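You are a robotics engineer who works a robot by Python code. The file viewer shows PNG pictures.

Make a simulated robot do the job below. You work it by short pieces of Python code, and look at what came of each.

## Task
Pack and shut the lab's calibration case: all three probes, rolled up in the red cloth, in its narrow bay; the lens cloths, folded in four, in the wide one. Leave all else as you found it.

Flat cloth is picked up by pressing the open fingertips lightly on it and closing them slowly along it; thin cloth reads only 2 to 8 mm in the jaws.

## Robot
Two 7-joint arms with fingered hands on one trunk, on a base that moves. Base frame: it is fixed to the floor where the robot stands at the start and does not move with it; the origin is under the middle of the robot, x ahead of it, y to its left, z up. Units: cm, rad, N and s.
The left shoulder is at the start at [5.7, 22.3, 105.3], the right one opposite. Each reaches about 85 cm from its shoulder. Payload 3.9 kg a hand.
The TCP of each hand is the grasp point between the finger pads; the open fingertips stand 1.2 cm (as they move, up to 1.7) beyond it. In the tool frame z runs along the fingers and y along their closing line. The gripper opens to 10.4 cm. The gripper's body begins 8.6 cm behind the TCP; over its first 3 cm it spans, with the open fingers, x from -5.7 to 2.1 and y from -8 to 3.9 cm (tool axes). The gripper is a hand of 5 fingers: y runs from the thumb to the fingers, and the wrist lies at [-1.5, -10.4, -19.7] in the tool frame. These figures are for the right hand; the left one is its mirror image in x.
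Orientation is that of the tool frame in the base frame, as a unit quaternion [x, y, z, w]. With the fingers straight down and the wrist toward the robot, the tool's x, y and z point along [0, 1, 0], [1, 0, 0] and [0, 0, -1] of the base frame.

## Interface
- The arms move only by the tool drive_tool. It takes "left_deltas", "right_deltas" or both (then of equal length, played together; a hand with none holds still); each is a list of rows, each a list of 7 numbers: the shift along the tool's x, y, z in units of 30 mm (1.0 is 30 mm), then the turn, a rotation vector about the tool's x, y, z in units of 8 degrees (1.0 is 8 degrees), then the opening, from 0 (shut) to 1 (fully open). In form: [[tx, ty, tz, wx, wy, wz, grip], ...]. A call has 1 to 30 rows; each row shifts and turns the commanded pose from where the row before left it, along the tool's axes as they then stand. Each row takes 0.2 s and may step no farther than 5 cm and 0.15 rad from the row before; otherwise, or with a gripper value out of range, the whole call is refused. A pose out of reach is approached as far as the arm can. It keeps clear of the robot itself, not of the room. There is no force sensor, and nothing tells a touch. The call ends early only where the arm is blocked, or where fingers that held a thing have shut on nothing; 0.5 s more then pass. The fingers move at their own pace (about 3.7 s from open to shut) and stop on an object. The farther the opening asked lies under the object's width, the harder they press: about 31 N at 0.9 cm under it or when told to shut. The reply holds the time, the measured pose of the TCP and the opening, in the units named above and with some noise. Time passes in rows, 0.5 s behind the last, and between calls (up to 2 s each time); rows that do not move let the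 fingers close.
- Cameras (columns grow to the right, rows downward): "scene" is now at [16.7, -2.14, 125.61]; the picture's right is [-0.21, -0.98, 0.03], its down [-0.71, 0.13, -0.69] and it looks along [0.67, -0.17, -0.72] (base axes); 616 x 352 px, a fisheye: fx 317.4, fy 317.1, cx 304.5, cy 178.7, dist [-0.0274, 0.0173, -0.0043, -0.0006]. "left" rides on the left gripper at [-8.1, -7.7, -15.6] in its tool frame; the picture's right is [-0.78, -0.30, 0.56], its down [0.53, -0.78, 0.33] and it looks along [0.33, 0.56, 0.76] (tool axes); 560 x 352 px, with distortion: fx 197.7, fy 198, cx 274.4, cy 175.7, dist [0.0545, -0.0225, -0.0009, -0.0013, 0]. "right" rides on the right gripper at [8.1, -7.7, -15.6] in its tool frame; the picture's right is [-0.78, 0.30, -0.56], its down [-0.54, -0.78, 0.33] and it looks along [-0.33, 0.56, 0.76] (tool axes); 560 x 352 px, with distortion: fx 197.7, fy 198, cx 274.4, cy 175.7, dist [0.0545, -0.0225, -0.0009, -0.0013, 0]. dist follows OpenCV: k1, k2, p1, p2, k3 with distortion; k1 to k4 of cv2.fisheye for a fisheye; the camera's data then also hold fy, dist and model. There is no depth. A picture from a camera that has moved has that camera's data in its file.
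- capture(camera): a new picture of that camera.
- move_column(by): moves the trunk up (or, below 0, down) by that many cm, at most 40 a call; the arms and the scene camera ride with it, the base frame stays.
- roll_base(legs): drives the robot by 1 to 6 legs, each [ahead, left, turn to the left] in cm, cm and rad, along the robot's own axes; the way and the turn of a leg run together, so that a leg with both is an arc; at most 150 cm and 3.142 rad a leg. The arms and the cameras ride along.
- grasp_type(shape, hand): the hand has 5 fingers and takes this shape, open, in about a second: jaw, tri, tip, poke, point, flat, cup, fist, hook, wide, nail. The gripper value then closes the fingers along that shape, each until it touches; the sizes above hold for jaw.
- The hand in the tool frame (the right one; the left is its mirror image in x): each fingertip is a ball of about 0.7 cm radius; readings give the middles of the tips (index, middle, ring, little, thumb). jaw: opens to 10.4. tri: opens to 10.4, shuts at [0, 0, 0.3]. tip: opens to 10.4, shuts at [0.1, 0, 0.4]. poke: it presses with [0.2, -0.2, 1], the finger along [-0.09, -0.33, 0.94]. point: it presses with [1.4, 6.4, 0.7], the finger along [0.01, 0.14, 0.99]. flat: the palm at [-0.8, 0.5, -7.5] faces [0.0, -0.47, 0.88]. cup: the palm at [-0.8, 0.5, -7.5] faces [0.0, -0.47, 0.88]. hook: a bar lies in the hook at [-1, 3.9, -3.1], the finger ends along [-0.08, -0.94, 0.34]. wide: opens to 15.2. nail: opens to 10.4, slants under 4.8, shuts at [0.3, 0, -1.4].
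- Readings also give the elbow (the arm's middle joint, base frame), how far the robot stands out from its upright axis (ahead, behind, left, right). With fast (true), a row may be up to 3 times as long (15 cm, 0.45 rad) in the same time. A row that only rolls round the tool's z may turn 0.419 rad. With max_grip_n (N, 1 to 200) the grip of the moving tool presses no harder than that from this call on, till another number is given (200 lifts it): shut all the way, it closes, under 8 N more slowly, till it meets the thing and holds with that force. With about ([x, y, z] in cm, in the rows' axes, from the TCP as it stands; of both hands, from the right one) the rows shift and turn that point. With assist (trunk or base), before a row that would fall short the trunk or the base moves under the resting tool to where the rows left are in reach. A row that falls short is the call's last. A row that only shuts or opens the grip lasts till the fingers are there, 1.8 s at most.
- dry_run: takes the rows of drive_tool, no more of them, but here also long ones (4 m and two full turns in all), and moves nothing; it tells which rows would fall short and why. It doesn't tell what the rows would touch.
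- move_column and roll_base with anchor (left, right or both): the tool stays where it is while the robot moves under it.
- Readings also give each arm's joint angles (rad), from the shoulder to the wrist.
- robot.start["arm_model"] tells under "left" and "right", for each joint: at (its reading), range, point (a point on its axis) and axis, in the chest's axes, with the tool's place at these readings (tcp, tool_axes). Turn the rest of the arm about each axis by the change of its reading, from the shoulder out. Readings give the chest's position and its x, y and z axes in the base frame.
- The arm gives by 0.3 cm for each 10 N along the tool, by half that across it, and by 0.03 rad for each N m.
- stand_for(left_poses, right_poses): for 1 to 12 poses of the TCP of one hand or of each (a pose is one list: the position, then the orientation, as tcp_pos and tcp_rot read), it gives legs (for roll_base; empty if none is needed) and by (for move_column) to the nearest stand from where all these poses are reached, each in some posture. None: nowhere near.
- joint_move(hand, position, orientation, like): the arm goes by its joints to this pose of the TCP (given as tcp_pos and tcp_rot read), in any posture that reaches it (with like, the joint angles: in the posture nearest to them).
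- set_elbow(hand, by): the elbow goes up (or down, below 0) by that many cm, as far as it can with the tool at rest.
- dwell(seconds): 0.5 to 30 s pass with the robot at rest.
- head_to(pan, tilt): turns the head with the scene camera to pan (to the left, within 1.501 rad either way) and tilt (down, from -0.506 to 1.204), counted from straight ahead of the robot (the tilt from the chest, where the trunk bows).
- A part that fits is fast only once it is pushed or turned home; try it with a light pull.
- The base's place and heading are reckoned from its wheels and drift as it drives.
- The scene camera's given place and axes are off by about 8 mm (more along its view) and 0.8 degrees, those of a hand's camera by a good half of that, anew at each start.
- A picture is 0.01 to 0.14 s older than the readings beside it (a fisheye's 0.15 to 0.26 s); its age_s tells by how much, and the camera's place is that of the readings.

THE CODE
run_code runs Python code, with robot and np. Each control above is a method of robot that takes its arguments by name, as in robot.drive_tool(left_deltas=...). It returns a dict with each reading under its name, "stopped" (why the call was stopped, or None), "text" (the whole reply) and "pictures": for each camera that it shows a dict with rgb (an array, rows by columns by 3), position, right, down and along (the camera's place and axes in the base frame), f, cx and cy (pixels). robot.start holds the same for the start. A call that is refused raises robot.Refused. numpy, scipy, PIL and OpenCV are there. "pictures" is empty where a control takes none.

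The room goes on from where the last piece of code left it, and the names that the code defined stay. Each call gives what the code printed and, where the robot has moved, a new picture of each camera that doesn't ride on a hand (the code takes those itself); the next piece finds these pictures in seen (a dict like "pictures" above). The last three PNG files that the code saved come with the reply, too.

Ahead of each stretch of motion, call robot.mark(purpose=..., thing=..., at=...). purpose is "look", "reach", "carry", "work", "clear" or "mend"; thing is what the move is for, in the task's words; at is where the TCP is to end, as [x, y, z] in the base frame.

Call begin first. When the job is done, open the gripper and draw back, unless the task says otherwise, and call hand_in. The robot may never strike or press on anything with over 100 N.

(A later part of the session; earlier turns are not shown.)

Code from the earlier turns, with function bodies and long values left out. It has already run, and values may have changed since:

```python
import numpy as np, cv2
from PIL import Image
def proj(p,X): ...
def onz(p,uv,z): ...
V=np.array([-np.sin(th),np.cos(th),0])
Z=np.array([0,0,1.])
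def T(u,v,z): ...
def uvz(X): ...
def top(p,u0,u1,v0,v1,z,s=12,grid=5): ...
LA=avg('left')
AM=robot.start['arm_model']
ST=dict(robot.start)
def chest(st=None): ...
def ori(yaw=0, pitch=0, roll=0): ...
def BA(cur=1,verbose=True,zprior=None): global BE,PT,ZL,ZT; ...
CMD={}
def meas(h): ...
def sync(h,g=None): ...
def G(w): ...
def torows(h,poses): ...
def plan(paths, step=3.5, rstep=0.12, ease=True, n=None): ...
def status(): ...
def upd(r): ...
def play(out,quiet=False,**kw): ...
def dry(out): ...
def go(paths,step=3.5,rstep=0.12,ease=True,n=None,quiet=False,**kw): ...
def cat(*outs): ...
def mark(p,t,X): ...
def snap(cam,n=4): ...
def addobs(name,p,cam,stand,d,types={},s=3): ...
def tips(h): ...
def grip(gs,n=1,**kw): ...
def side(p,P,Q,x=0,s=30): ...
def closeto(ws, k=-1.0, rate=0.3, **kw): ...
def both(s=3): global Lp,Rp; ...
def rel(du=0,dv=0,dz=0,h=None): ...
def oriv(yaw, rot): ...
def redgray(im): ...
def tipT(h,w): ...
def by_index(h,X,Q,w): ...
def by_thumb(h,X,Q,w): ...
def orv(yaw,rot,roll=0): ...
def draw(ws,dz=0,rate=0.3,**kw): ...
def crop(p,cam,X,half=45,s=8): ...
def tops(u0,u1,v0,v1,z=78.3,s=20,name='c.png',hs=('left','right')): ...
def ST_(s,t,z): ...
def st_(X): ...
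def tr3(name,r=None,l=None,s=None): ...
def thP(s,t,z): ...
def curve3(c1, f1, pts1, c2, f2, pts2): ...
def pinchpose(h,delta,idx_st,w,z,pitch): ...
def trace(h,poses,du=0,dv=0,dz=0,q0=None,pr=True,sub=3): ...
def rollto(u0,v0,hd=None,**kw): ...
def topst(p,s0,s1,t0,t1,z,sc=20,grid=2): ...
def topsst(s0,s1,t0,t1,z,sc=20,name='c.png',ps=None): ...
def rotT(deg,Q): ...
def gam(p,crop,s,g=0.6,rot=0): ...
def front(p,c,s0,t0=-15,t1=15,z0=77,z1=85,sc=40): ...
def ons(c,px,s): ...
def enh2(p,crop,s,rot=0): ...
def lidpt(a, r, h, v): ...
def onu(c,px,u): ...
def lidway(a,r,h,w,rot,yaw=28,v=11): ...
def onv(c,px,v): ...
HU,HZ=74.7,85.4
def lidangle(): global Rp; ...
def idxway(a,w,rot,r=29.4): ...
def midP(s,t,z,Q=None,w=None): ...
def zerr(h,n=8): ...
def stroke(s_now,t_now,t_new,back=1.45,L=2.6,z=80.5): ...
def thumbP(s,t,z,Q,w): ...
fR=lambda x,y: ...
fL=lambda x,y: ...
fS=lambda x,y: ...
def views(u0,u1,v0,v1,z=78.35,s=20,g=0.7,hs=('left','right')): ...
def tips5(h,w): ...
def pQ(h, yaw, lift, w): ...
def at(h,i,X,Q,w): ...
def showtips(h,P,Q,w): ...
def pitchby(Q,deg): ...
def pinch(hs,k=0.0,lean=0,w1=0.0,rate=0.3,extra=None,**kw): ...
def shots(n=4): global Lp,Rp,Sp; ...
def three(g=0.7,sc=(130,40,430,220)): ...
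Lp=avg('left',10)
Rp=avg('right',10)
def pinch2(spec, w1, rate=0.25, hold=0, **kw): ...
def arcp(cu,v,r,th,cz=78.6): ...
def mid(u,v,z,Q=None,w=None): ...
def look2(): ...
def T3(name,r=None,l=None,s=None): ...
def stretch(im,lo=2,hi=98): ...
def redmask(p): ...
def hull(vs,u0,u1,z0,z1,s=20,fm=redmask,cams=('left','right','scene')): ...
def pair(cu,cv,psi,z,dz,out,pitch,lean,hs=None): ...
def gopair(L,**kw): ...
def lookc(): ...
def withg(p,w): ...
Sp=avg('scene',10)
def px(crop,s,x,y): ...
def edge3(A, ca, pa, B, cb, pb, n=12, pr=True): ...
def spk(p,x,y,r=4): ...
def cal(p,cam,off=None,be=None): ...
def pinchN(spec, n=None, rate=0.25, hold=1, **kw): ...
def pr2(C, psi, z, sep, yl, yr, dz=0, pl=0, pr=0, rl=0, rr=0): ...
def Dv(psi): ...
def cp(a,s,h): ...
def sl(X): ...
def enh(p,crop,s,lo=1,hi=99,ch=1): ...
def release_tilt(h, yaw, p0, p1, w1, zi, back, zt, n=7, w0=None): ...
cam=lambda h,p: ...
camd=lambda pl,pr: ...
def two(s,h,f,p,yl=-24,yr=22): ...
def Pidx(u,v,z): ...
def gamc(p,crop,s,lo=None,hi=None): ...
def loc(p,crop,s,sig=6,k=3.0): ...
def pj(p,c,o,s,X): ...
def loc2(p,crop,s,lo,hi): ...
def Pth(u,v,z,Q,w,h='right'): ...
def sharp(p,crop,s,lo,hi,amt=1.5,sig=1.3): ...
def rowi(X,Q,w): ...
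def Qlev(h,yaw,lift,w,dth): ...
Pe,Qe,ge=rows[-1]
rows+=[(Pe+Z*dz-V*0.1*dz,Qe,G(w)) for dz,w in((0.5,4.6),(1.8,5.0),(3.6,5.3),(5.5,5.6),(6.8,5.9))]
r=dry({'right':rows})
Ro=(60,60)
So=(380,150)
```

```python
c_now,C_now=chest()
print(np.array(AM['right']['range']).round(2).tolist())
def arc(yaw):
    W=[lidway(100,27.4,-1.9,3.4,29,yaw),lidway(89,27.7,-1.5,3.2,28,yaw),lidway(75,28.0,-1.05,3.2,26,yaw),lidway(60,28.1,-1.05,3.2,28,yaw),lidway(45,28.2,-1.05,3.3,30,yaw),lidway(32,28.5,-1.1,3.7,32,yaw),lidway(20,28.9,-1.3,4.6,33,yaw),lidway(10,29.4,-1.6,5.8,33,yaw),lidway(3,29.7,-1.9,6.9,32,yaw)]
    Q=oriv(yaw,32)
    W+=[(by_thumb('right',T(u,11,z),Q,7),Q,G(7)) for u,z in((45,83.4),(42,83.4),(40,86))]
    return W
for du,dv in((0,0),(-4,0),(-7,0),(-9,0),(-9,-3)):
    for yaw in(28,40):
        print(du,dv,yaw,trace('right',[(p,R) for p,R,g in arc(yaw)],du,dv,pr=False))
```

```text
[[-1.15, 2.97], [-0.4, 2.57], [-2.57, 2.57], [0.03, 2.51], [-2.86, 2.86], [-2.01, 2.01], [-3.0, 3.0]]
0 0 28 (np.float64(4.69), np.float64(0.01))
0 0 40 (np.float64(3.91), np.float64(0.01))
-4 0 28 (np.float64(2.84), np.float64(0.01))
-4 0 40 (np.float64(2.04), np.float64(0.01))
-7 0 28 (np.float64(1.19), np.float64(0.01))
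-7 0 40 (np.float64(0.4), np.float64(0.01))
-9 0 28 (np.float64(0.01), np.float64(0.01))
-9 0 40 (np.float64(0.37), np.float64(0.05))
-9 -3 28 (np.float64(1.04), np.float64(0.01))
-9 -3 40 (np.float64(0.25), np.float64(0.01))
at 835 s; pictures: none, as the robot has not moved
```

```python
for du,dv in((-10,0),(-11,0),(-11,-2)):
    for yaw in(28,34):
        print(du,dv,yaw,trace('right',[(p,R) for p,R,g in arc(yaw)],du,dv,pr=False))
trace('right',[(p,R) for p,R,g in arc(28)],-10.5,0,pr=True)
```

```text
-10 0 28 (np.float64(0.06), np.float64(0.04))
-10 0 34 (np.float64(0.51), np.float64(0.06))
-11 0 28 (np.float64(0.68), np.float64(0.07))
-11 0 34 (np.float64(1.15), np.float64(0.09))
-11 -2 28 (np.float64(0.42), np.float64(0.04))
-11 -2 34 (np.float64(0.88), np.float64(0.06))
   right [ 79.  12. 114.] [ 2.09  0.28 -1.48  0.14  1.95 -0.92 -0.8 ] err 0.36
   right [ 74.  12. 114.] [ 2.15  0.61 -1.61  0.8   1.81 -0.85 -0.39] err 0.00
   right [ 68.  12. 113.] [ 2.23  0.82 -1.68  1.2   1.7  -0.87 -0.14] err 0.00
   right [ 61.  12. 110.] [ 2.27  1.05 -1.72  1.61  1.53 -0.82  0.1 ] err 0.00
   right [ 56.  12. 106.] [ 2.26  1.25 -1.75  1.93  1.33 -0.78  0.29] err 0.00
   right [ 52.  12. 101.] [ 2.19  1.4  -1.79  2.15  1.11 -0.71  0.44] err 0.00
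   right [49. 12. 96.] [ 2.09  1.49 -1.85  2.27  0.84 -0.63  0.6 ] err 0.00
   right [48. 13. 91.] [ 1.98  1.52 -1.92  2.32  0.56 -0.57  0.79] err 0.00
   right [48. 13. 87.] [ 1.89  1.49 -1.96  2.3   0.35 -0.54  0.95] err 0.00
   right [48. 13. 86.] [ 1.85  1.48 -1.98  2.28  0.23 -0.52  1.04] err 0.00
   right [45. 13. 86.] [ 1.84  1.56 -1.99  2.38  0.21 -0.54  1.03] err 0.00
   right [43. 13. 88.] [ 1.87  1.65 -1.92  2.46  0.4  -0.57  0.87] err 0.00
at 835 s; pictures: none, as the robot has not moved
```

```python
def lidP(a,r,h,v,Q,w,i): return (at('right',i,lidpt(a,r,h,v),Q,w),Q,G(w))
Qa=oriv(28,29)
appr=[(T(60,11,108),oriv(45,20),G(7)),lidP(100.6,33.6,-2.0,13.8,Qa,7,0),lidP(100.6,33.0,2.0,13.8,Qa,7,0),lidP(100.6,29.5,2.3,13.8,Qa,7,0)]
Q=oriv(28,32)
low=arc(28)[1:-2]+[(by_thumb('right',T(u,11,z),Q,7),Q,G(7)) for u,z in((42.5,83.4),(42.0,88))]
for du in(-7,-8,-8.5,-9):
    print(du,trace('right',[(p,R) for p,R,g in appr],du,0,pr=False),trace('right',[(p,R) for p,R,g in low],du,0,pr=False))
def inlid(X,a):
    d=uvz(X); du_=d[...,0]-HU; dz=d[...,2]-HZ; a=np.radians(a)
    return np.stack([-du_*np.cos(a)+dz*np.sin(a),du_*np.sin(a)+dz*np.cos(a),d[...,1]],-1)
for p,R,g in appr: print(uvz(p).round(1),inlid(p+tips5('right',g*10.4)@R.T,100.6).round(1).tolist())
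```

```text
-7 (np.float64(0.0), np.float64(0.54)) (np.float64(0.22), np.float64(0.01))
-8 (np.float64(0.0), np.float64(0.38)) (np.float64(0.01), np.float64(0.03))
-8.5 (np.float64(0.01), np.float64(0.26)) (np.float64(0.01), np.float64(0.04))
-9 (np.float64(0.17), np.float64(0.1)) (np.float64(0.01), np.float64(0.06))
[ 60.  11. 108.] [[20.5, -16.2, 14.4], [21.1, -15.2, 13.2], [22.0, -14.3, 12.1], [23.7, -13.9, 11.2], [17.7, -21.1, 8.0]]
[ 75.7  11.3 117.5] [[33.6, -2.0, 13.8], [34.1, -1.4, 12.3], [34.9, -1.0, 10.9], [36.4, -1.1, 9.7], [29.1, -7.6, 9.3]]
[ 79.5  11.3 116.2] [[33.0, 2.0, 13.8], [33.5, 2.6, 12.3], [34.3, 3.0, 10.9], [35.8, 2.9, 9.7], [28.5, -3.6, 9.3]]
[ 79.2  11.3 112.7] [[29.5, 2.3, 13.8], [30.0, 2.9, 12.3], [30.8, 3.3, 10.9], [32.3, 3.2, 9.7], [25.0, -3.3, 9.3]]
at 835 s; pictures: none, as the robot has not moved
```

```python
Qa=oriv(28,29); wa=5.4
appr=[(T(58,11,105),oriv(52,18),G(wa)),lidP(100.6,33.4,-3.0,13.8,Qa,wa,0),lidP(100.6,33.0,1.8,13.8,Qa,wa,0),lidP(100.6,29.6,2.2,13.8,Qa,wa,0)]
mark('reach','tab of the case lid',appr[-1][0])
b0=uvz(np.r_[ST['robot x, y, heading'][:2],0]); print(b0,ST['robot x, y, heading'][2])
rollto(b0[0]-8.5,b0[1],ST['robot x, y, heading'][2])
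status()
pl=plan({'right':appr},2.6,0.12,True,None); print(len(pl['right'])); r=dry(pl)
for p,R,g in pl['right'][-9:]: print(inlid(p+tips5('right',g*10.4)@R.T,100.6)[[0,1,2,4]].round(1).tolist())
shots(6)
c=cal(Sp,'scene'); im=gam(Sp,(330,0,616,330),3,0.7)
for X in[lidpt(100.6,r_,-0.4,v_) for r_,v_ in((28.4,28.4),(28.4,-4.4),(30.8,16.4),(30.8,7.9),(0.5,28.4),(0.5,-4.4))]+[T(46.2,28.5,84.9),T(46.2,-4.5,84.9),T(46.2,28.5,78.1)]:
    q=pj(Sp,'scene',(330,0),3,X); q=np.array(q).ravel(); cv2.circle(im,(int(q[0]),int(q[1])),4,(255,0,0),-1)
Image.fromarray(im).save('c.png')
```

```text
[ 8.65 40.69  0.  ] -0.418
roll None [ 0.06 40.91  0.  ] -0.418
left at [53.54 77.02 91.95] err [0. 0. 0.] rot [0. 0. 0.] w 5.97 q [ 2.23  1.24 -1.99  1.66  1.89 -0.97 -0.27] elb [ 17.  94. 110.]
right at [45.7  10.26 90.23] err [0. 0. 0.] rot [0. 0. 0.] w 5.81 q [ 1.53  1.26 -1.25  1.59  2.32 -1.42 -1.25] elb [ 18. -12. 104.]
chest [  2.13  41.   105.88] clock 836.4
23
DRY 23 every row is in reach
right fingertips at the last pose, as now bent (base frame): [[80.7, -21.5, 114.3], [80.7, -23.2, 114.7], [80.6, -24.7, 115.4], [80.3, -25.9, 116.9], [74.1, -22.8, 111.4]]
[[29.9, -8.7, 14.0], [30.5, -7.8, 12.7], [31.4, -7.2, 11.3], [26.9, -12.9, 9.5]]
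[[31.6, -6.8, 14.0], [32.1, -6.0, 12.6], [33.0, -5.5, 11.2], [28.3, -11.2, 9.7]]
[[32.7, -4.9, 13.9], [33.2, -4.2, 12.4], [34.1, -3.8, 11.0], [29.3, -9.4, 9.9]]
[[33.4, -3.1, 13.8], [33.9, -2.5, 12.3], [34.7, -2.1, 10.9], [29.8, -7.7, 10.0]]
[[33.6, -0.9, 13.8], [34.1, -0.3, 12.3], [34.9, 0.1, 10.9], [30.0, -5.5, 10.0]]
[[33.4, 1.1, 13.8], [33.9, 1.8, 12.3], [34.7, 2.2, 10.9], [29.8, -3.4, 10.0]]
[[32.8, 1.8, 13.8], [33.3, 2.5, 12.3], [34.1, 2.9, 10.9], [29.2, -2.7, 10.0]]
[[31.5, 2.0, 13.8], [32.0, 2.7, 12.3], [32.8, 3.1, 10.9], [27.9, -2.5, 10.0]]
[[29.6, 2.2, 13.8], [30.1, 2.8, 12.3], [30.9, 3.2, 10.9], [26.0, -2.3, 10.0]]
at 836 s; pictures: scene, c.png
```

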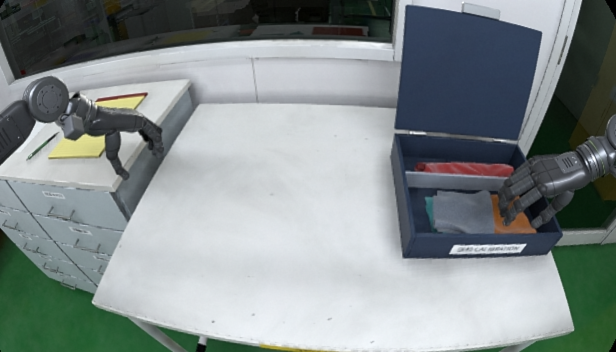

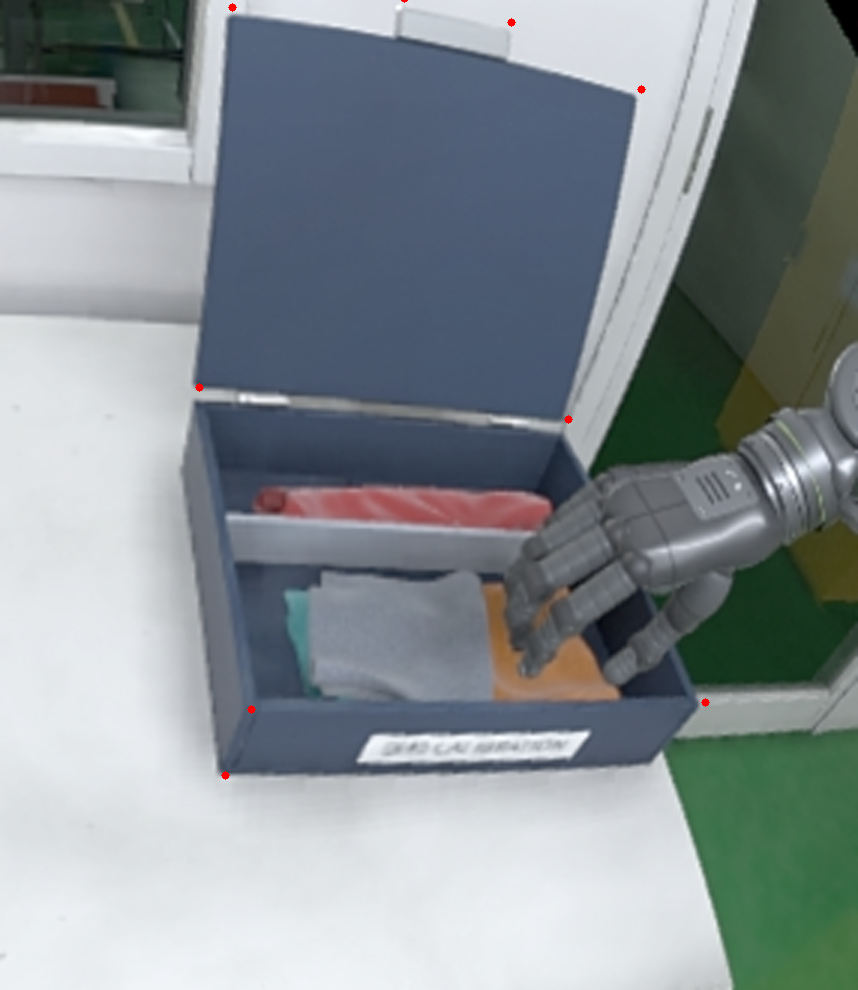

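```python
play({'right':pl['right'][:-4]})
shots(8)
print(inlid(tips('right'),100.6).round(1).tolist())
c=cal(Rp,'right'); im=gam(Rp,(0,0,560,352),2.5,0.7)
for a in (98,100.6,103,106):
    for X in[lidpt(a,28.4,-0.4,28.4),lidpt(a,30.8,-0.3,16.4),lidpt(a,28.4,-0.3,16.4)]:
        q=np.array(proj(c,X)).ravel()*2.5+0.75; cv2.circle(im,(int(q[0]),int(q[1])),3,(255,0,0) if a==100.6 else (0,255,0),-1)
for X in[lidpt(100.6,0.5,-0.4,28.4),T(74.2,28.5,84.9)]:
    q=np.array(proj(c,X)).ravel()*2.5+0.75; cv2.circle(im,(int(q[0]),int(q[1])),3,(255,255,0),-1)
Image.fromarray(im).save('b.png')
```

```text
left at [53.5  77.1  91.96] err [-0.04  0.08  0.01] rot [0. 0. 0.] w 5.97 q [ 2.23  1.24 -1.99  1.67  1.89 -0.97 -0.27] elb [ 17.  94. 111.]
right at [ 77.3   11.71 117.63] err [-0.1   0.04  0.03] rot [-0.2 -0.1 -0.2] w 5.5 q [ 2.06  0.51 -1.2   0.64  1.52 -1.02 -0.46] elb [ 34.   5. 116.]
chest [  2.18  41.08 105.98] clock 841.2
[[33.5, -0.9, 13.8], [34.1, -0.3, 12.4], [34.9, 0.1, 10.9], [36.5, -0.0, 9.6], [30.0, -5.6, 10.1]]
at 841 s; pictures: scene, b.png
```

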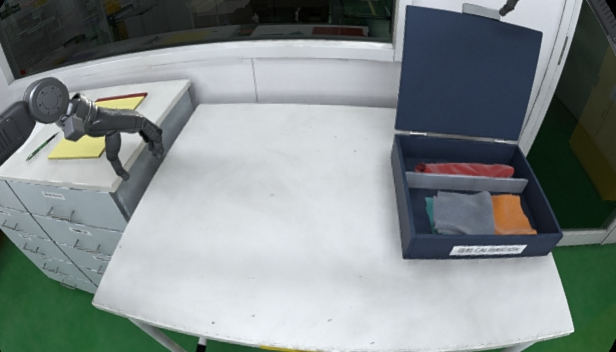

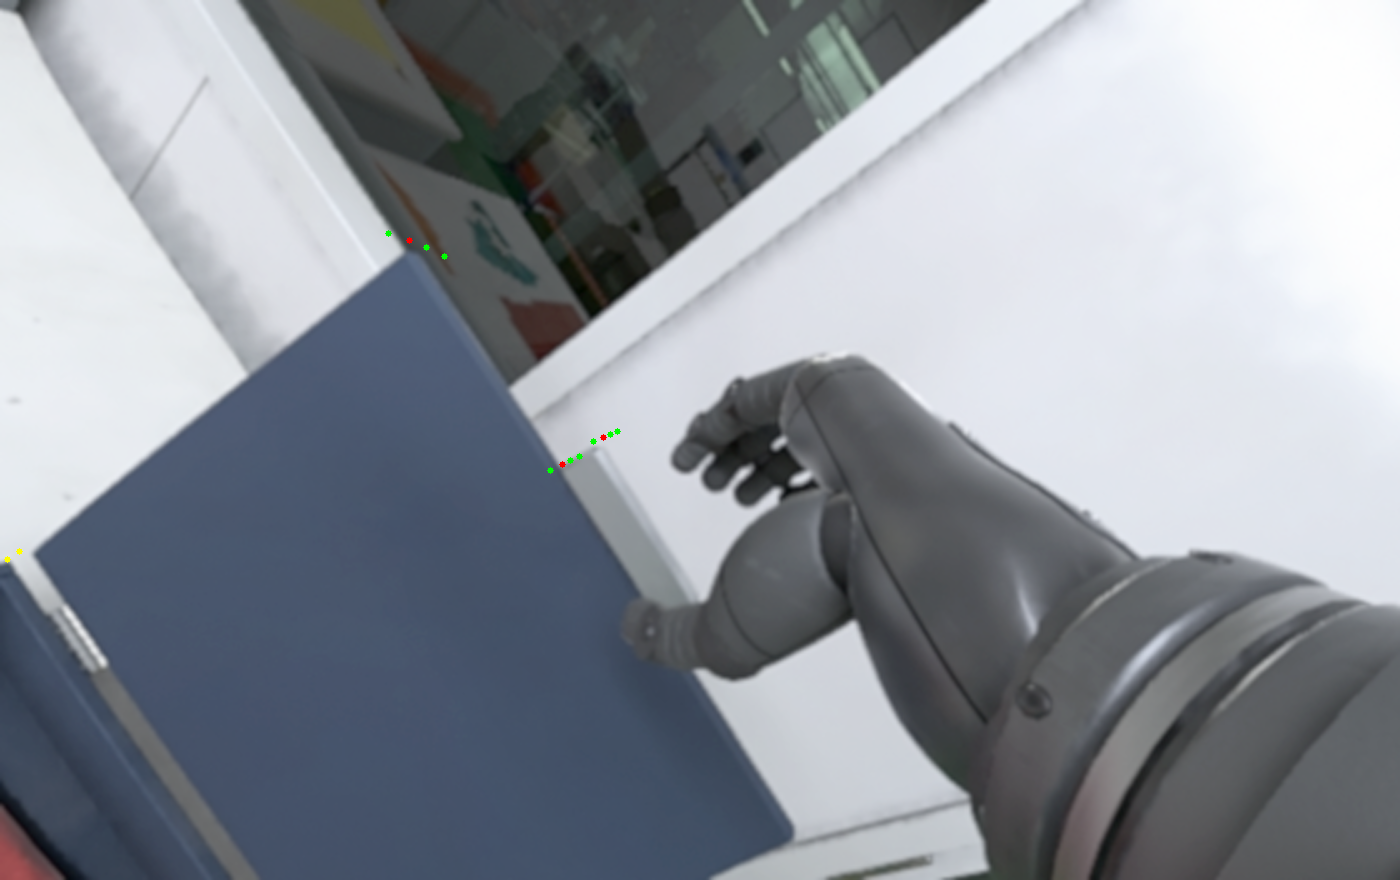

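```python
A1=[lidP(100.8,33.2,1.3,13.8,Qa,5.4,0),lidP(100.8,32.0,2.3,13.8,Qa,5.4,0),lidP(100.8,29.4,2.4,13.8,Qa,5.0,0)]
A2=[lidP(100.8,29.2,1.5,13.8,Qa,4.3,0),lidP(96,29.3,1.3,13.8,Qa,3.5,0),lidP(91,29.4,1.3,13.8,oriv(28,28),3.2,0),
    lidway(84,27.6,-1.6,3.2,27),lidway(75,27.8,-1.2,3.2,26),lidway(60,28.0,-1.05,3.2,28),lidway(47,28.1,-1.05,3.3,30)]
p1=plan({'right':A1},1.4,0.1,True,None)['right']
save_cmd=[x.copy() if hasattr(x,'copy') else x for x in CMD['right']]
CMD['right']=list(p1[-1]); p2=plan({'right':A2},1.5,0.1,True,None)['right']; CMD['right']=save_cmd
print(len(p1),len(p2))
for p,R,g in p2:
    t=uvz(p+tips5('right',g*10.4)@R.T); d=t[:,[0,2]]-[HU,HZ]; rr=np.linalg.norm(d,axis=1); an=np.degrees(np.arctan2(d[:,1],-d[:,0]))
    print(round(g*10.4,1),'index limit',round(an[0]-np.degrees(1.2/rr[0]),1),'thumb limit',round(an[4]+np.degrees(1.15/rr[4]),1),rr[[0,4]].round(1))
r=dry({'right':p1})
```

```text
6 21
4.2 index limit 101.0 thumb limit 98.0 [29.2 26.3]
3.9 index limit 99.1 thumb limit 96.3 [29.2 26.6]
3.6 index limit 97.0 thumb limit 94.6 [29.3 27. ]
3.4 index limit 94.8 thumb limit 92.6 [29.4 27.3]
3.3 index limit 92.5 thumb limit 90.3 [29.5 27.6]
3.2 index limit 90.1 thumb limit 87.8 [29.4 27.7]
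3.2 index limit 87.4 thumb limit 84.9 [29.1 27.7]
3.2 index limit 84.5 thumb limit 81.9 [28.9 27.7]
3.2 index limit 81.5 thumb limit 78.7 [28.7 27.7]
3.2 index limit 78.3 thumb limit 75.4 [28.6 27.8]
3.2 index limit 75.1 thumb limit 72.2 [28.4 27.9]
3.2 index limit 71.9 thumb limit 68.9 [28.3 27.9]
3.2 index limit 68.8 thumb limit 65.7 [28.1 28. ]
3.2 index limit 65.8 thumb limit 62.7 [28. 28.]
3.2 index limit 63.0 thumb limit 60.0 [27.9 28. ]
3.2 index limit 60.5 thumb limit 57.4 [27.8 28.1]
3.2 index limit 58.2 thumb limit 55.1 [27.7 28.1]
3.3 index limit 56.0 thumb limit 52.9 [27.6 28.1]
3.3 index limit 54.1 thumb limit 50.9 [27.5 28.1]
3.3 index limit 52.2 thumb limit 49.1 [27.4 28.1]
3.3 index limit 50.3 thumb limit 47.2 [27.3 28.1]
DRY 6 every row is in reach
right fingertips at the last pose, as now bent (base frame): [[80.9, -21.6, 114.0], [81.0, -23.2, 114.4], [80.9, -24.8, 115.1], [80.5, -26.0, 116.7], [74.7, -22.9, 111.3]]
at 841 s; pictures: scene
```

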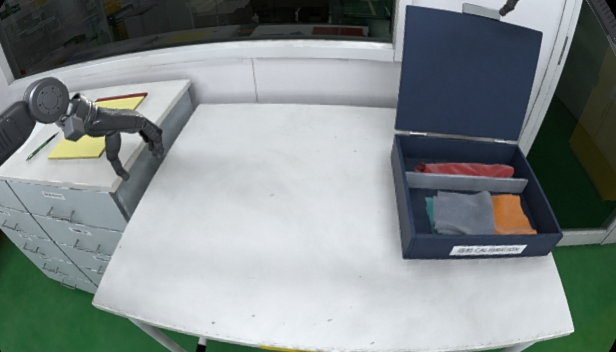

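```python
shots(10)
Image.fromarray(gam(Sp,(0,60,220,260),5,0.7)).save('a.png')
Image.fromarray(gam(Lp,(0,0,560,352),2,0.7)).save('b.png')
Image.fromarray(gam(Sp,(380,120,580,270),6,0.7)).save('c.png')
```

```text
at 841 s; pictures: a.png, b.png, c.png
```

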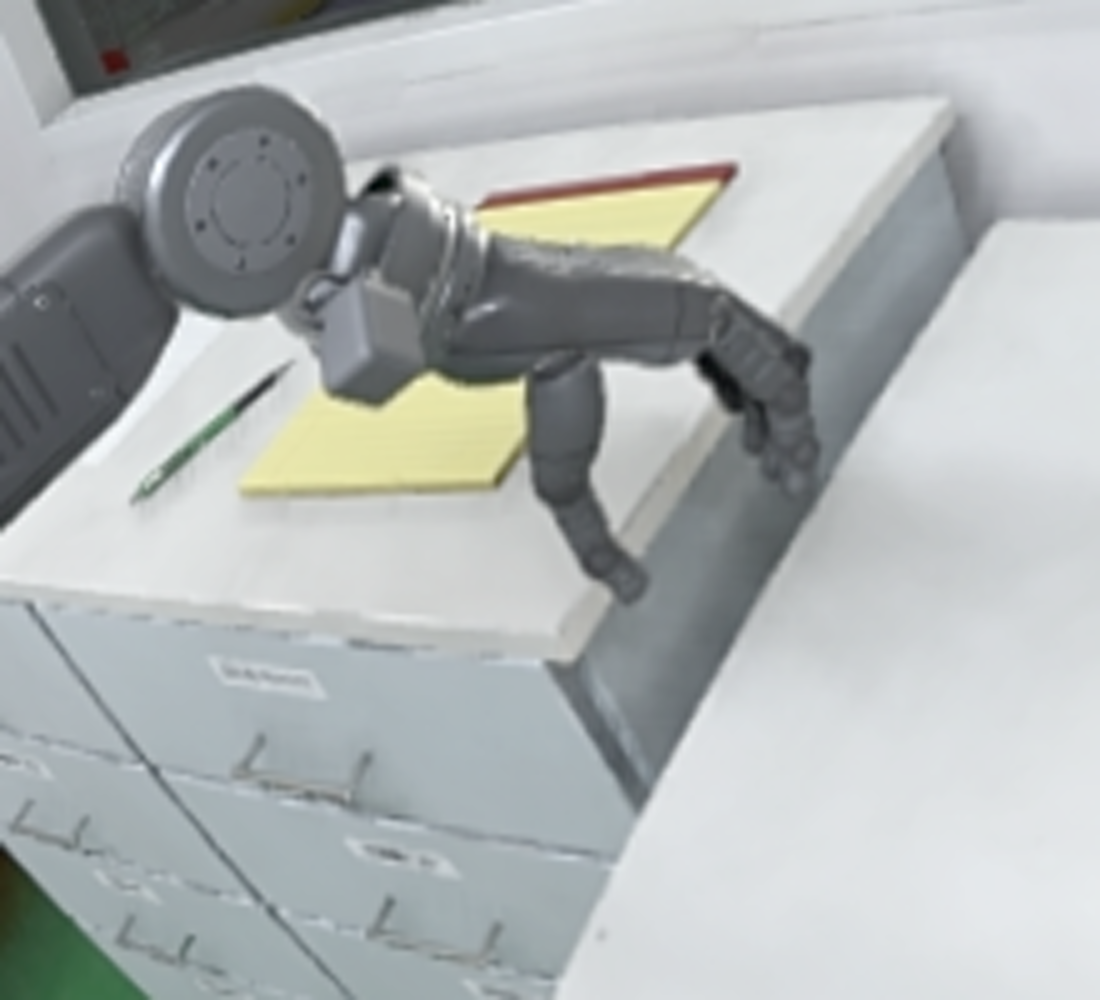

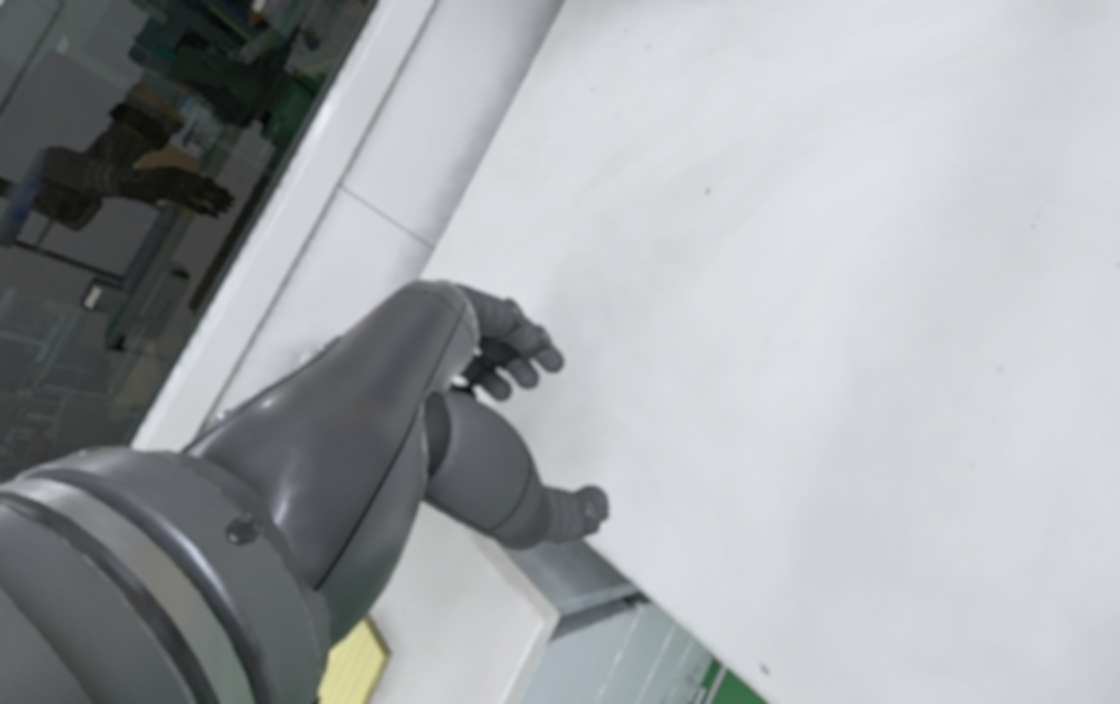

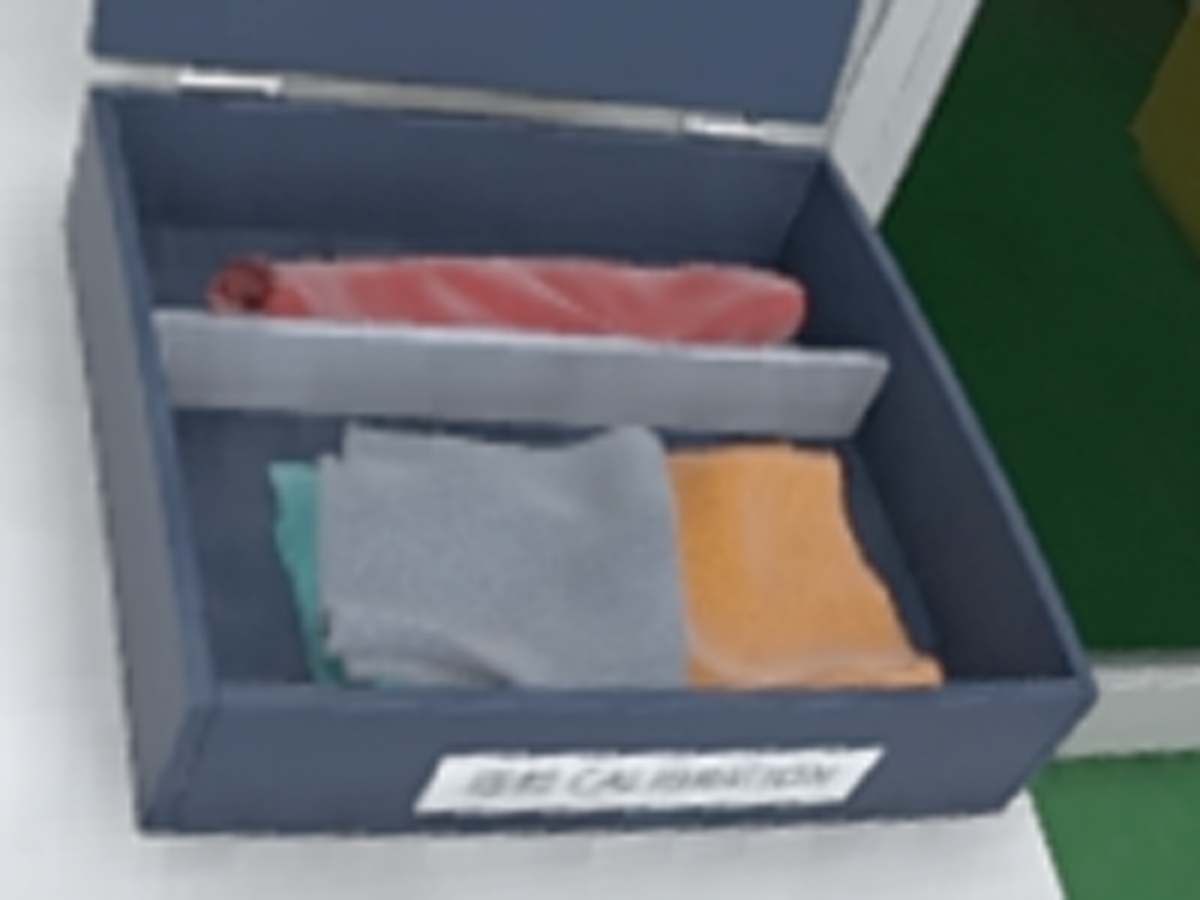

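```python
play({'right':p1},quiet=True)
mark('work','shut the lid of the case',p2[-1][0])
pl=plan({'right':A2},1.5,0.1,True,None)
nl=len(pl['right'])
pl['left']=plan({'left':[(T(40,66,93),ori(-35,0),G(8))]},3,0.1,True,nl)['left']
r=dry(pl)
if 'every row' in r['text']:
    play(pl)
    shots(8)
    print(uvz(tips('right')).round(2).tolist())
    Image.fromarray(gam(Rp,(0,0,560,352),2.5,0.7)).save('b.png')
    Image.fromarray(gam(Sp,(0,60,220,260),5,0.7)).save('a.png')
```

```text
DRY 21 every row is in reach
left fingertips at the last pose, as now bent (base frame): [[65.1, 40.1, 92.6], [66.6, 40.9, 92.6], [68.1, 41.7, 93.0], [69.4, 42.4, 94.2], [61.8, 46.9, 92.7]]
right fingertips at the last pose, as now bent (base frame): [[59.3, -11.5, 107.6], [59.3, -13.1, 108.0], [59.3, -14.7, 108.7], [58.9, -15.9, 110.2], [53.5, -12.7, 104.9]]
left at [39.99 66.07 93.07] err [-0.01  0.07  0.07] rot [ 0.2 -0.3 -0. ] w 8.11 q [ 2.32  1.41 -1.91  2.31  1.6  -1.07  0.32] elb [ 12.  95. 109.]
right at [ 56.23  12.1  106.66] err [-0.26 -0.05  0.08] rot [ 0.1 -0.2  0.2] w 3.29 q [ 1.87  1.28 -1.26  1.98  1.29 -0.93  0.25] elb [ 17. -12. 108.]
chest [  1.97  40.99 106.03] clock 848.5
[[57.88, 13.64, 107.23], [58.65, 12.24, 107.6], [59.23, 10.73, 108.25], [59.39, 9.54, 109.88], [54.49, 10.91, 105.25]]
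at 849 s; pictures: scene, b.png, a.png
```

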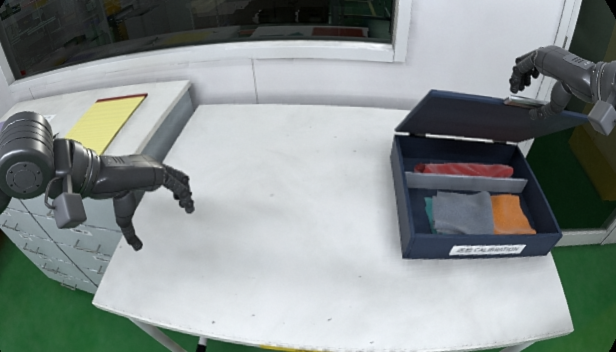

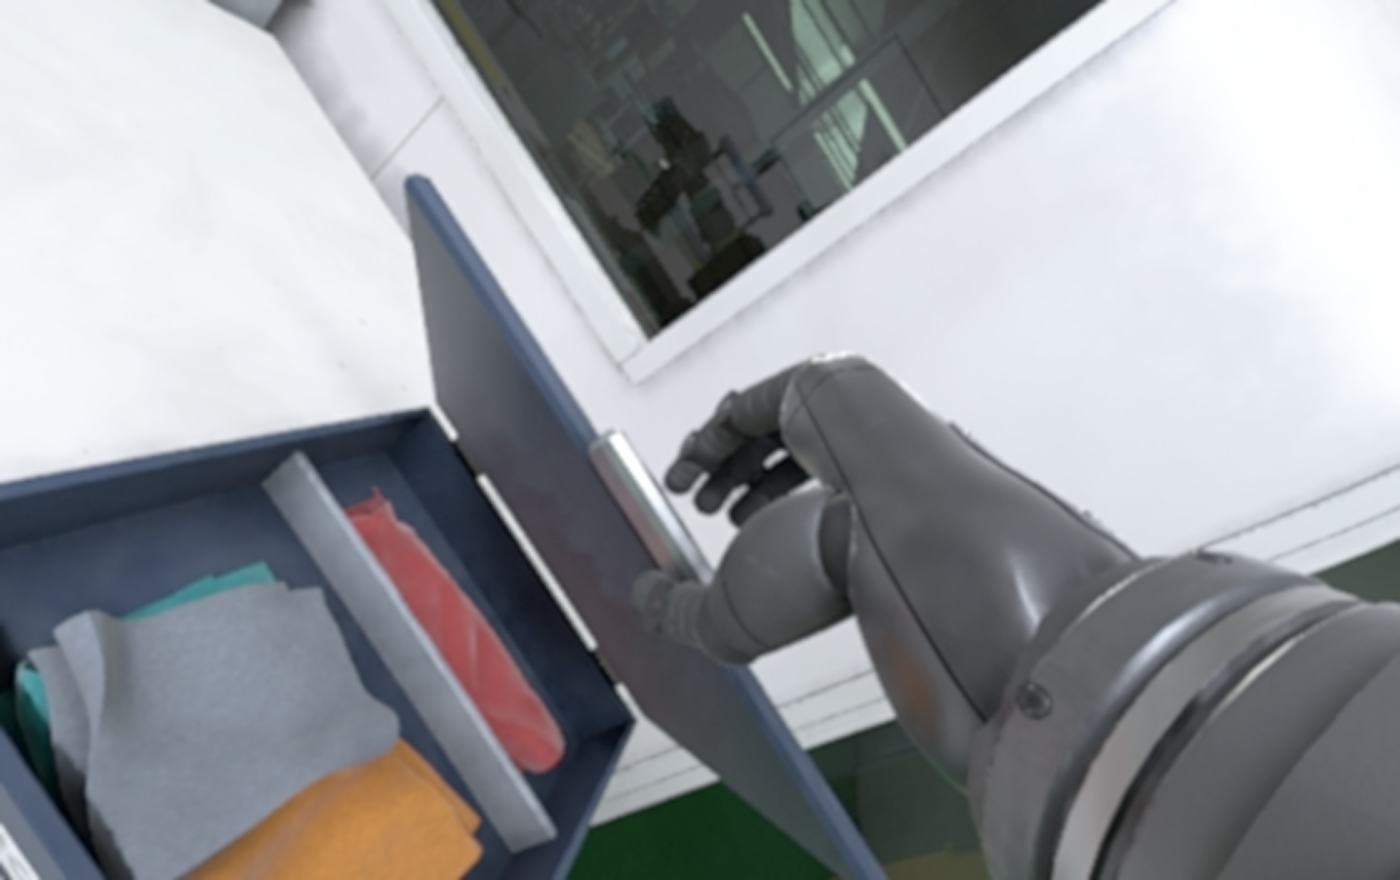

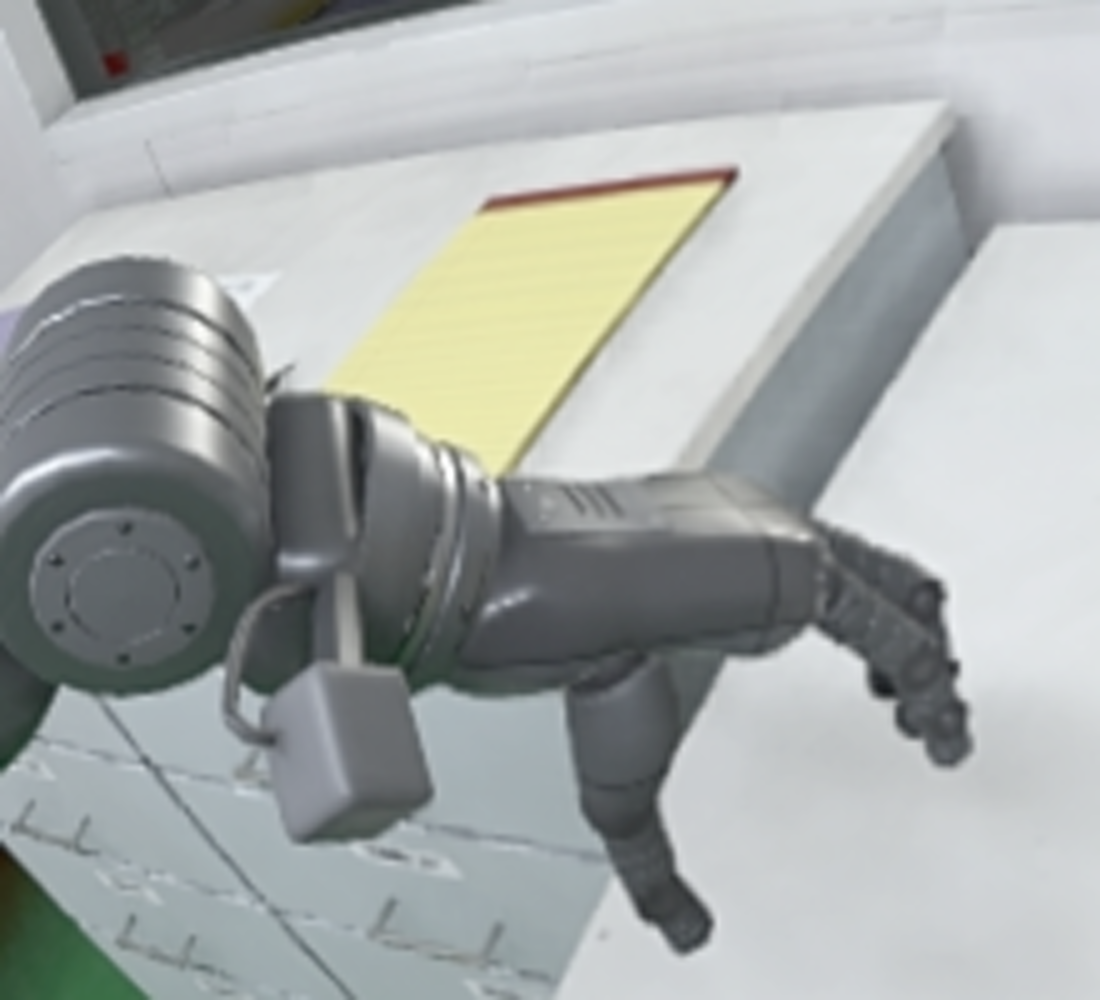

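```python
X=onz(cal(Sp,'scene'),(2,124),86); print(uvz(X))
found=[]
def scan(nm,o,d=0):
    if isinstance(o,dict):
        if 'rgb' in o and 'position' in o: found.append((nm,o)); return
        if d<2:
            for k,v in list(o.items())[:60]: scan(nm+'.'+str(k),v,d+1)
    elif isinstance(o,(list,tuple)) and d<2 and len(o)<50:
        for i,v in enumerate(o): scan(nm+'[%d]'%i,v,d+1)
for k,v in list(globals().items()):
    if not k.startswith('_') and k!='found': scan(k,v)
scan('start',robot.start)
tiles=[]
for nm,p in found:
    try:
        dd=X-np.array(p['position']); 
        if dd@np.array(p['along'])<0.3*np.linalg.norm(dd): continue
        q=np.array(proj(p,X)).ravel(); H,W_=p['rgb'].shape[:2]
        if 8<q[0]<W_-8 and 8<q[1]<H-8:
            im=cv2.getRectSubPix(np.ascontiguousarray(p['rgb']).astype(np.uint8),(110,80),(float(q[0]),float(q[1]))); im=cv2.resize(im,None,fx=4,fy=4,interpolation=cv2.INTER_CUBIC); cv2.putText(im,nm,(5,20),0,0.6,(255,0,0),2); tiles.append(im); print(nm,q.round())
    except Exception as e: pass
print(len(found),len(tiles))
if tiles:
    tiles=tiles[:9]
    while len(tiles)%3: tiles.append(np.zeros_like(tiles[0]))
    Image.fromarray(np.vstack([np.hstack(tiles[i:i+3]) for i in range(0,len(tiles),3)])).save('a.png')
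```

```text
[ 82.94 180.02  86.  ]
L0 [105. 175.]
LA [105. 175.]
L2 [ 57. 343.]
PIC.L0[0] [105. 175.]
PIC.L2[0] [ 57. 343.]
R_ [285. 111.]
start.pictures.left [105. 175.]
65 7
at 849 s; pictures: a.png
```

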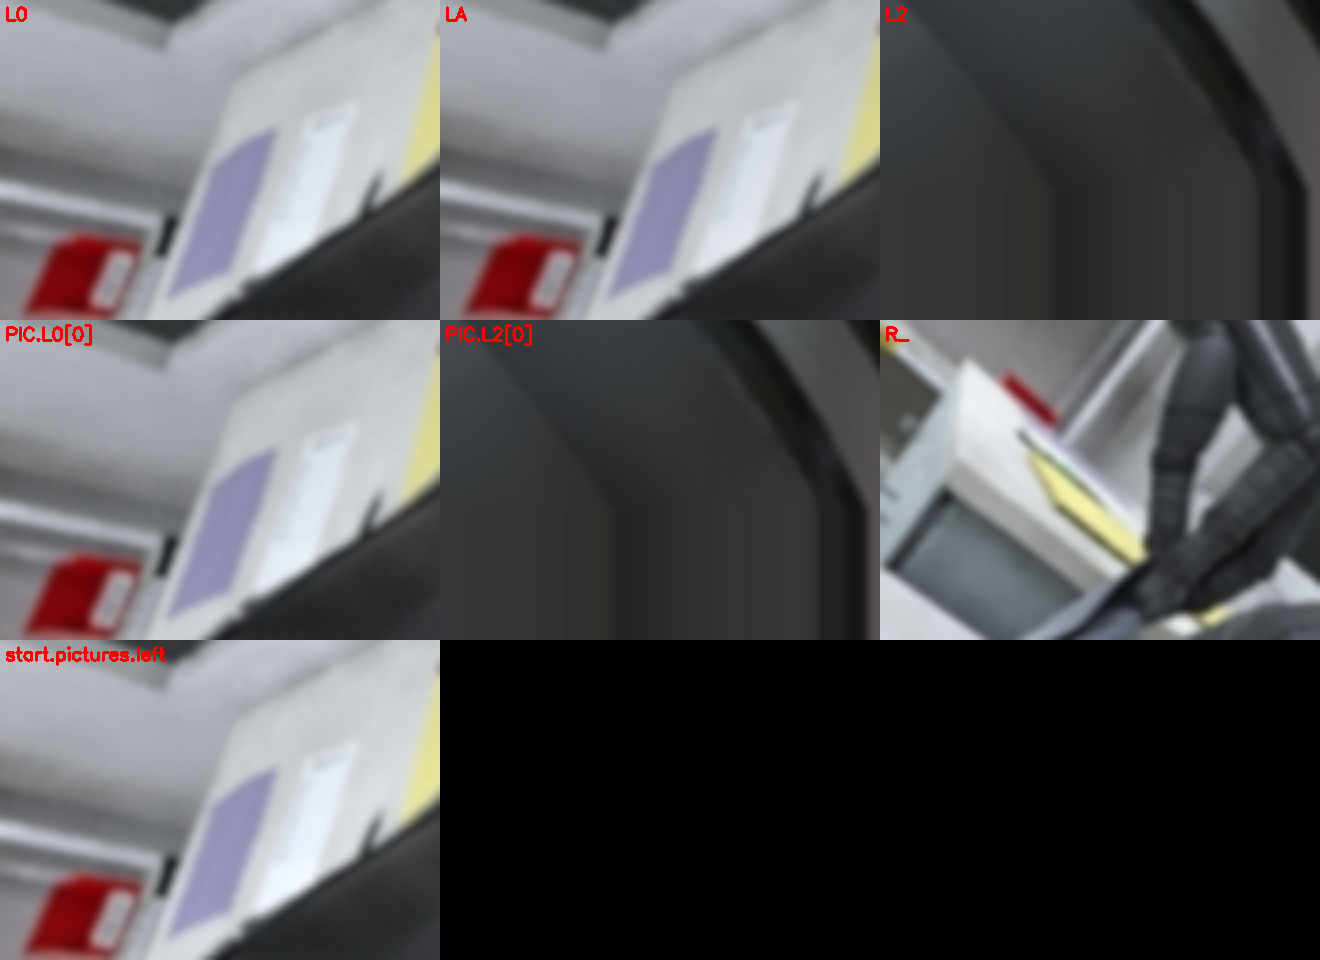

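```python
p=LA; c=cal(p,'left')
im=gam(p,(75,140,175,215),12,0.8); Image.fromarray(im).save('a.png')
q=dict(p); q['rgb']=((p['rgb']/255.)**0.8*255).astype(np.uint8)
Image.fromarray(top(cal(q,'left'),45,105,85,205,86,9,10)).save('b.png')
print(uvz(np.array(c['position'])))
```

```text
[ 42.48  27.39 123.5 ]
at 849 s; pictures: a.png, b.png
```

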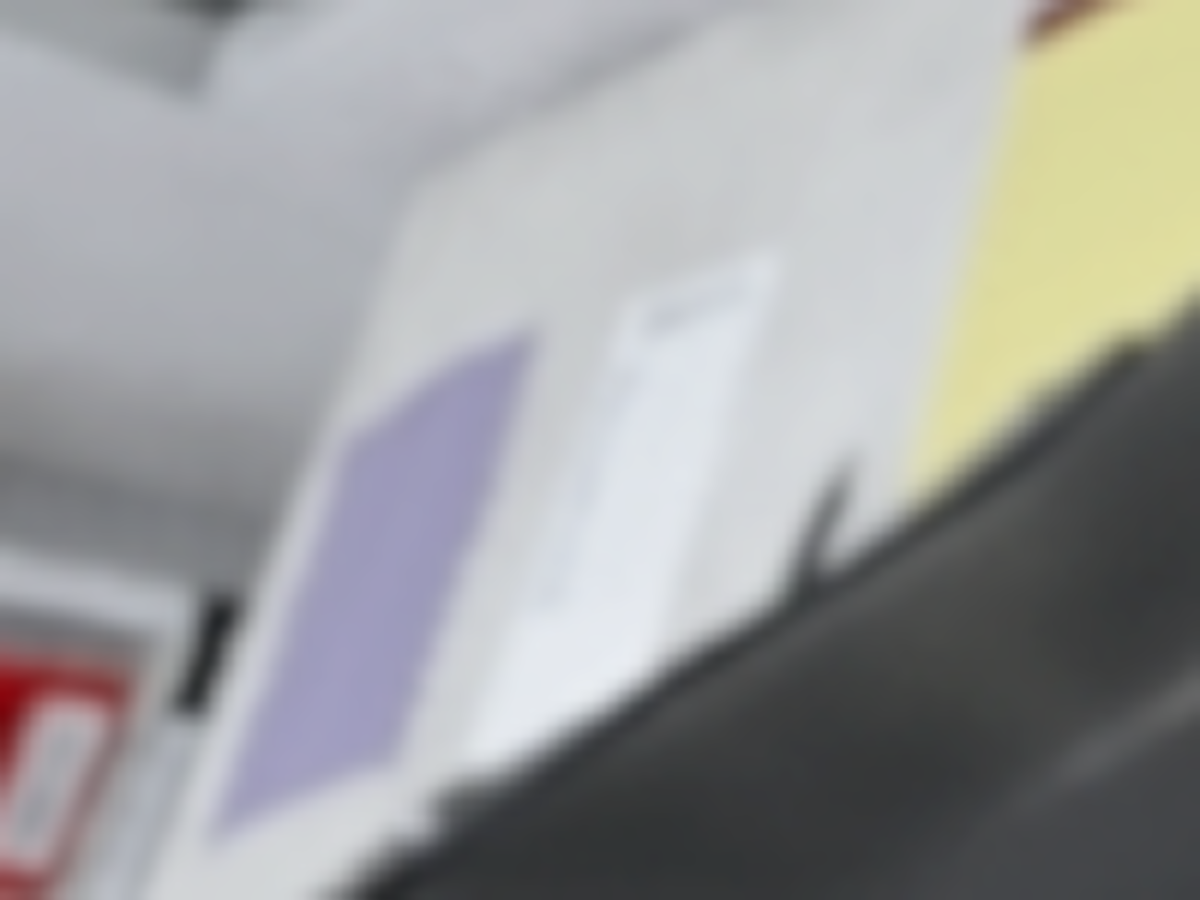

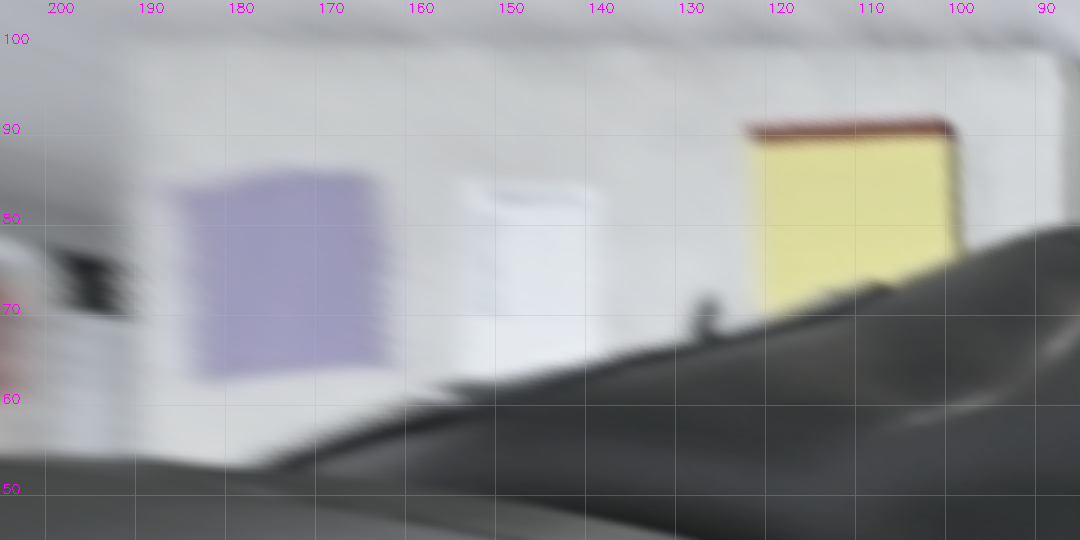

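```python
st=robot.start['pictures']
Image.fromarray(gam(st['scene'],(0,0,616,352),2,0.8)).save('c.png')
Image.fromarray(gam(st['left'],(0,0,560,352),2,0.8)).save('a.png')
Image.fromarray(gam(st['right'],(0,0,560,352),2,0.8)).save('b.png')
print([n for n,p in found])
```

```text
['seen.scene', 'S0', 'L0', 'R0', 'SA', 'LA', 'RA', 'c', 'S1', 'S2', 'L2', 'R2', 'PIC.S0[0]', 'PIC.S1[0]', 'PIC.L0[0]', 'PIC.R0[0]', 'PIC.S2[0]', 'PIC.L2[0]', 'PIC.R2[0]', 'PIC.R3[0]', 'PIC.R4[0]', 'R3', 'S3', 'R3c', 'R4', 'R4c', 'R5', 'S5', 'R6', 'S6', 'R7', 'R8', 'S8', 'R9', 'R10', 'R11', 'R12', 'R13', 'L13', 'S13', 'R14', 'L14', 'R15', 'L15', 'R16', 'L16', 'Rp', 'Lp', 'S17', 'S18', 'Rq', 'Lq', 'Sq', 'Sp', 'Lp1', 'Rp1', 'SpA', 'LpA', 'RpA', 'S_', 'L_', 'R_', 'start.pictures.scene', 'start.pictures.right', 'start.pictures.left']
at 849 s; pictures: c.png, a.png, b.png
```

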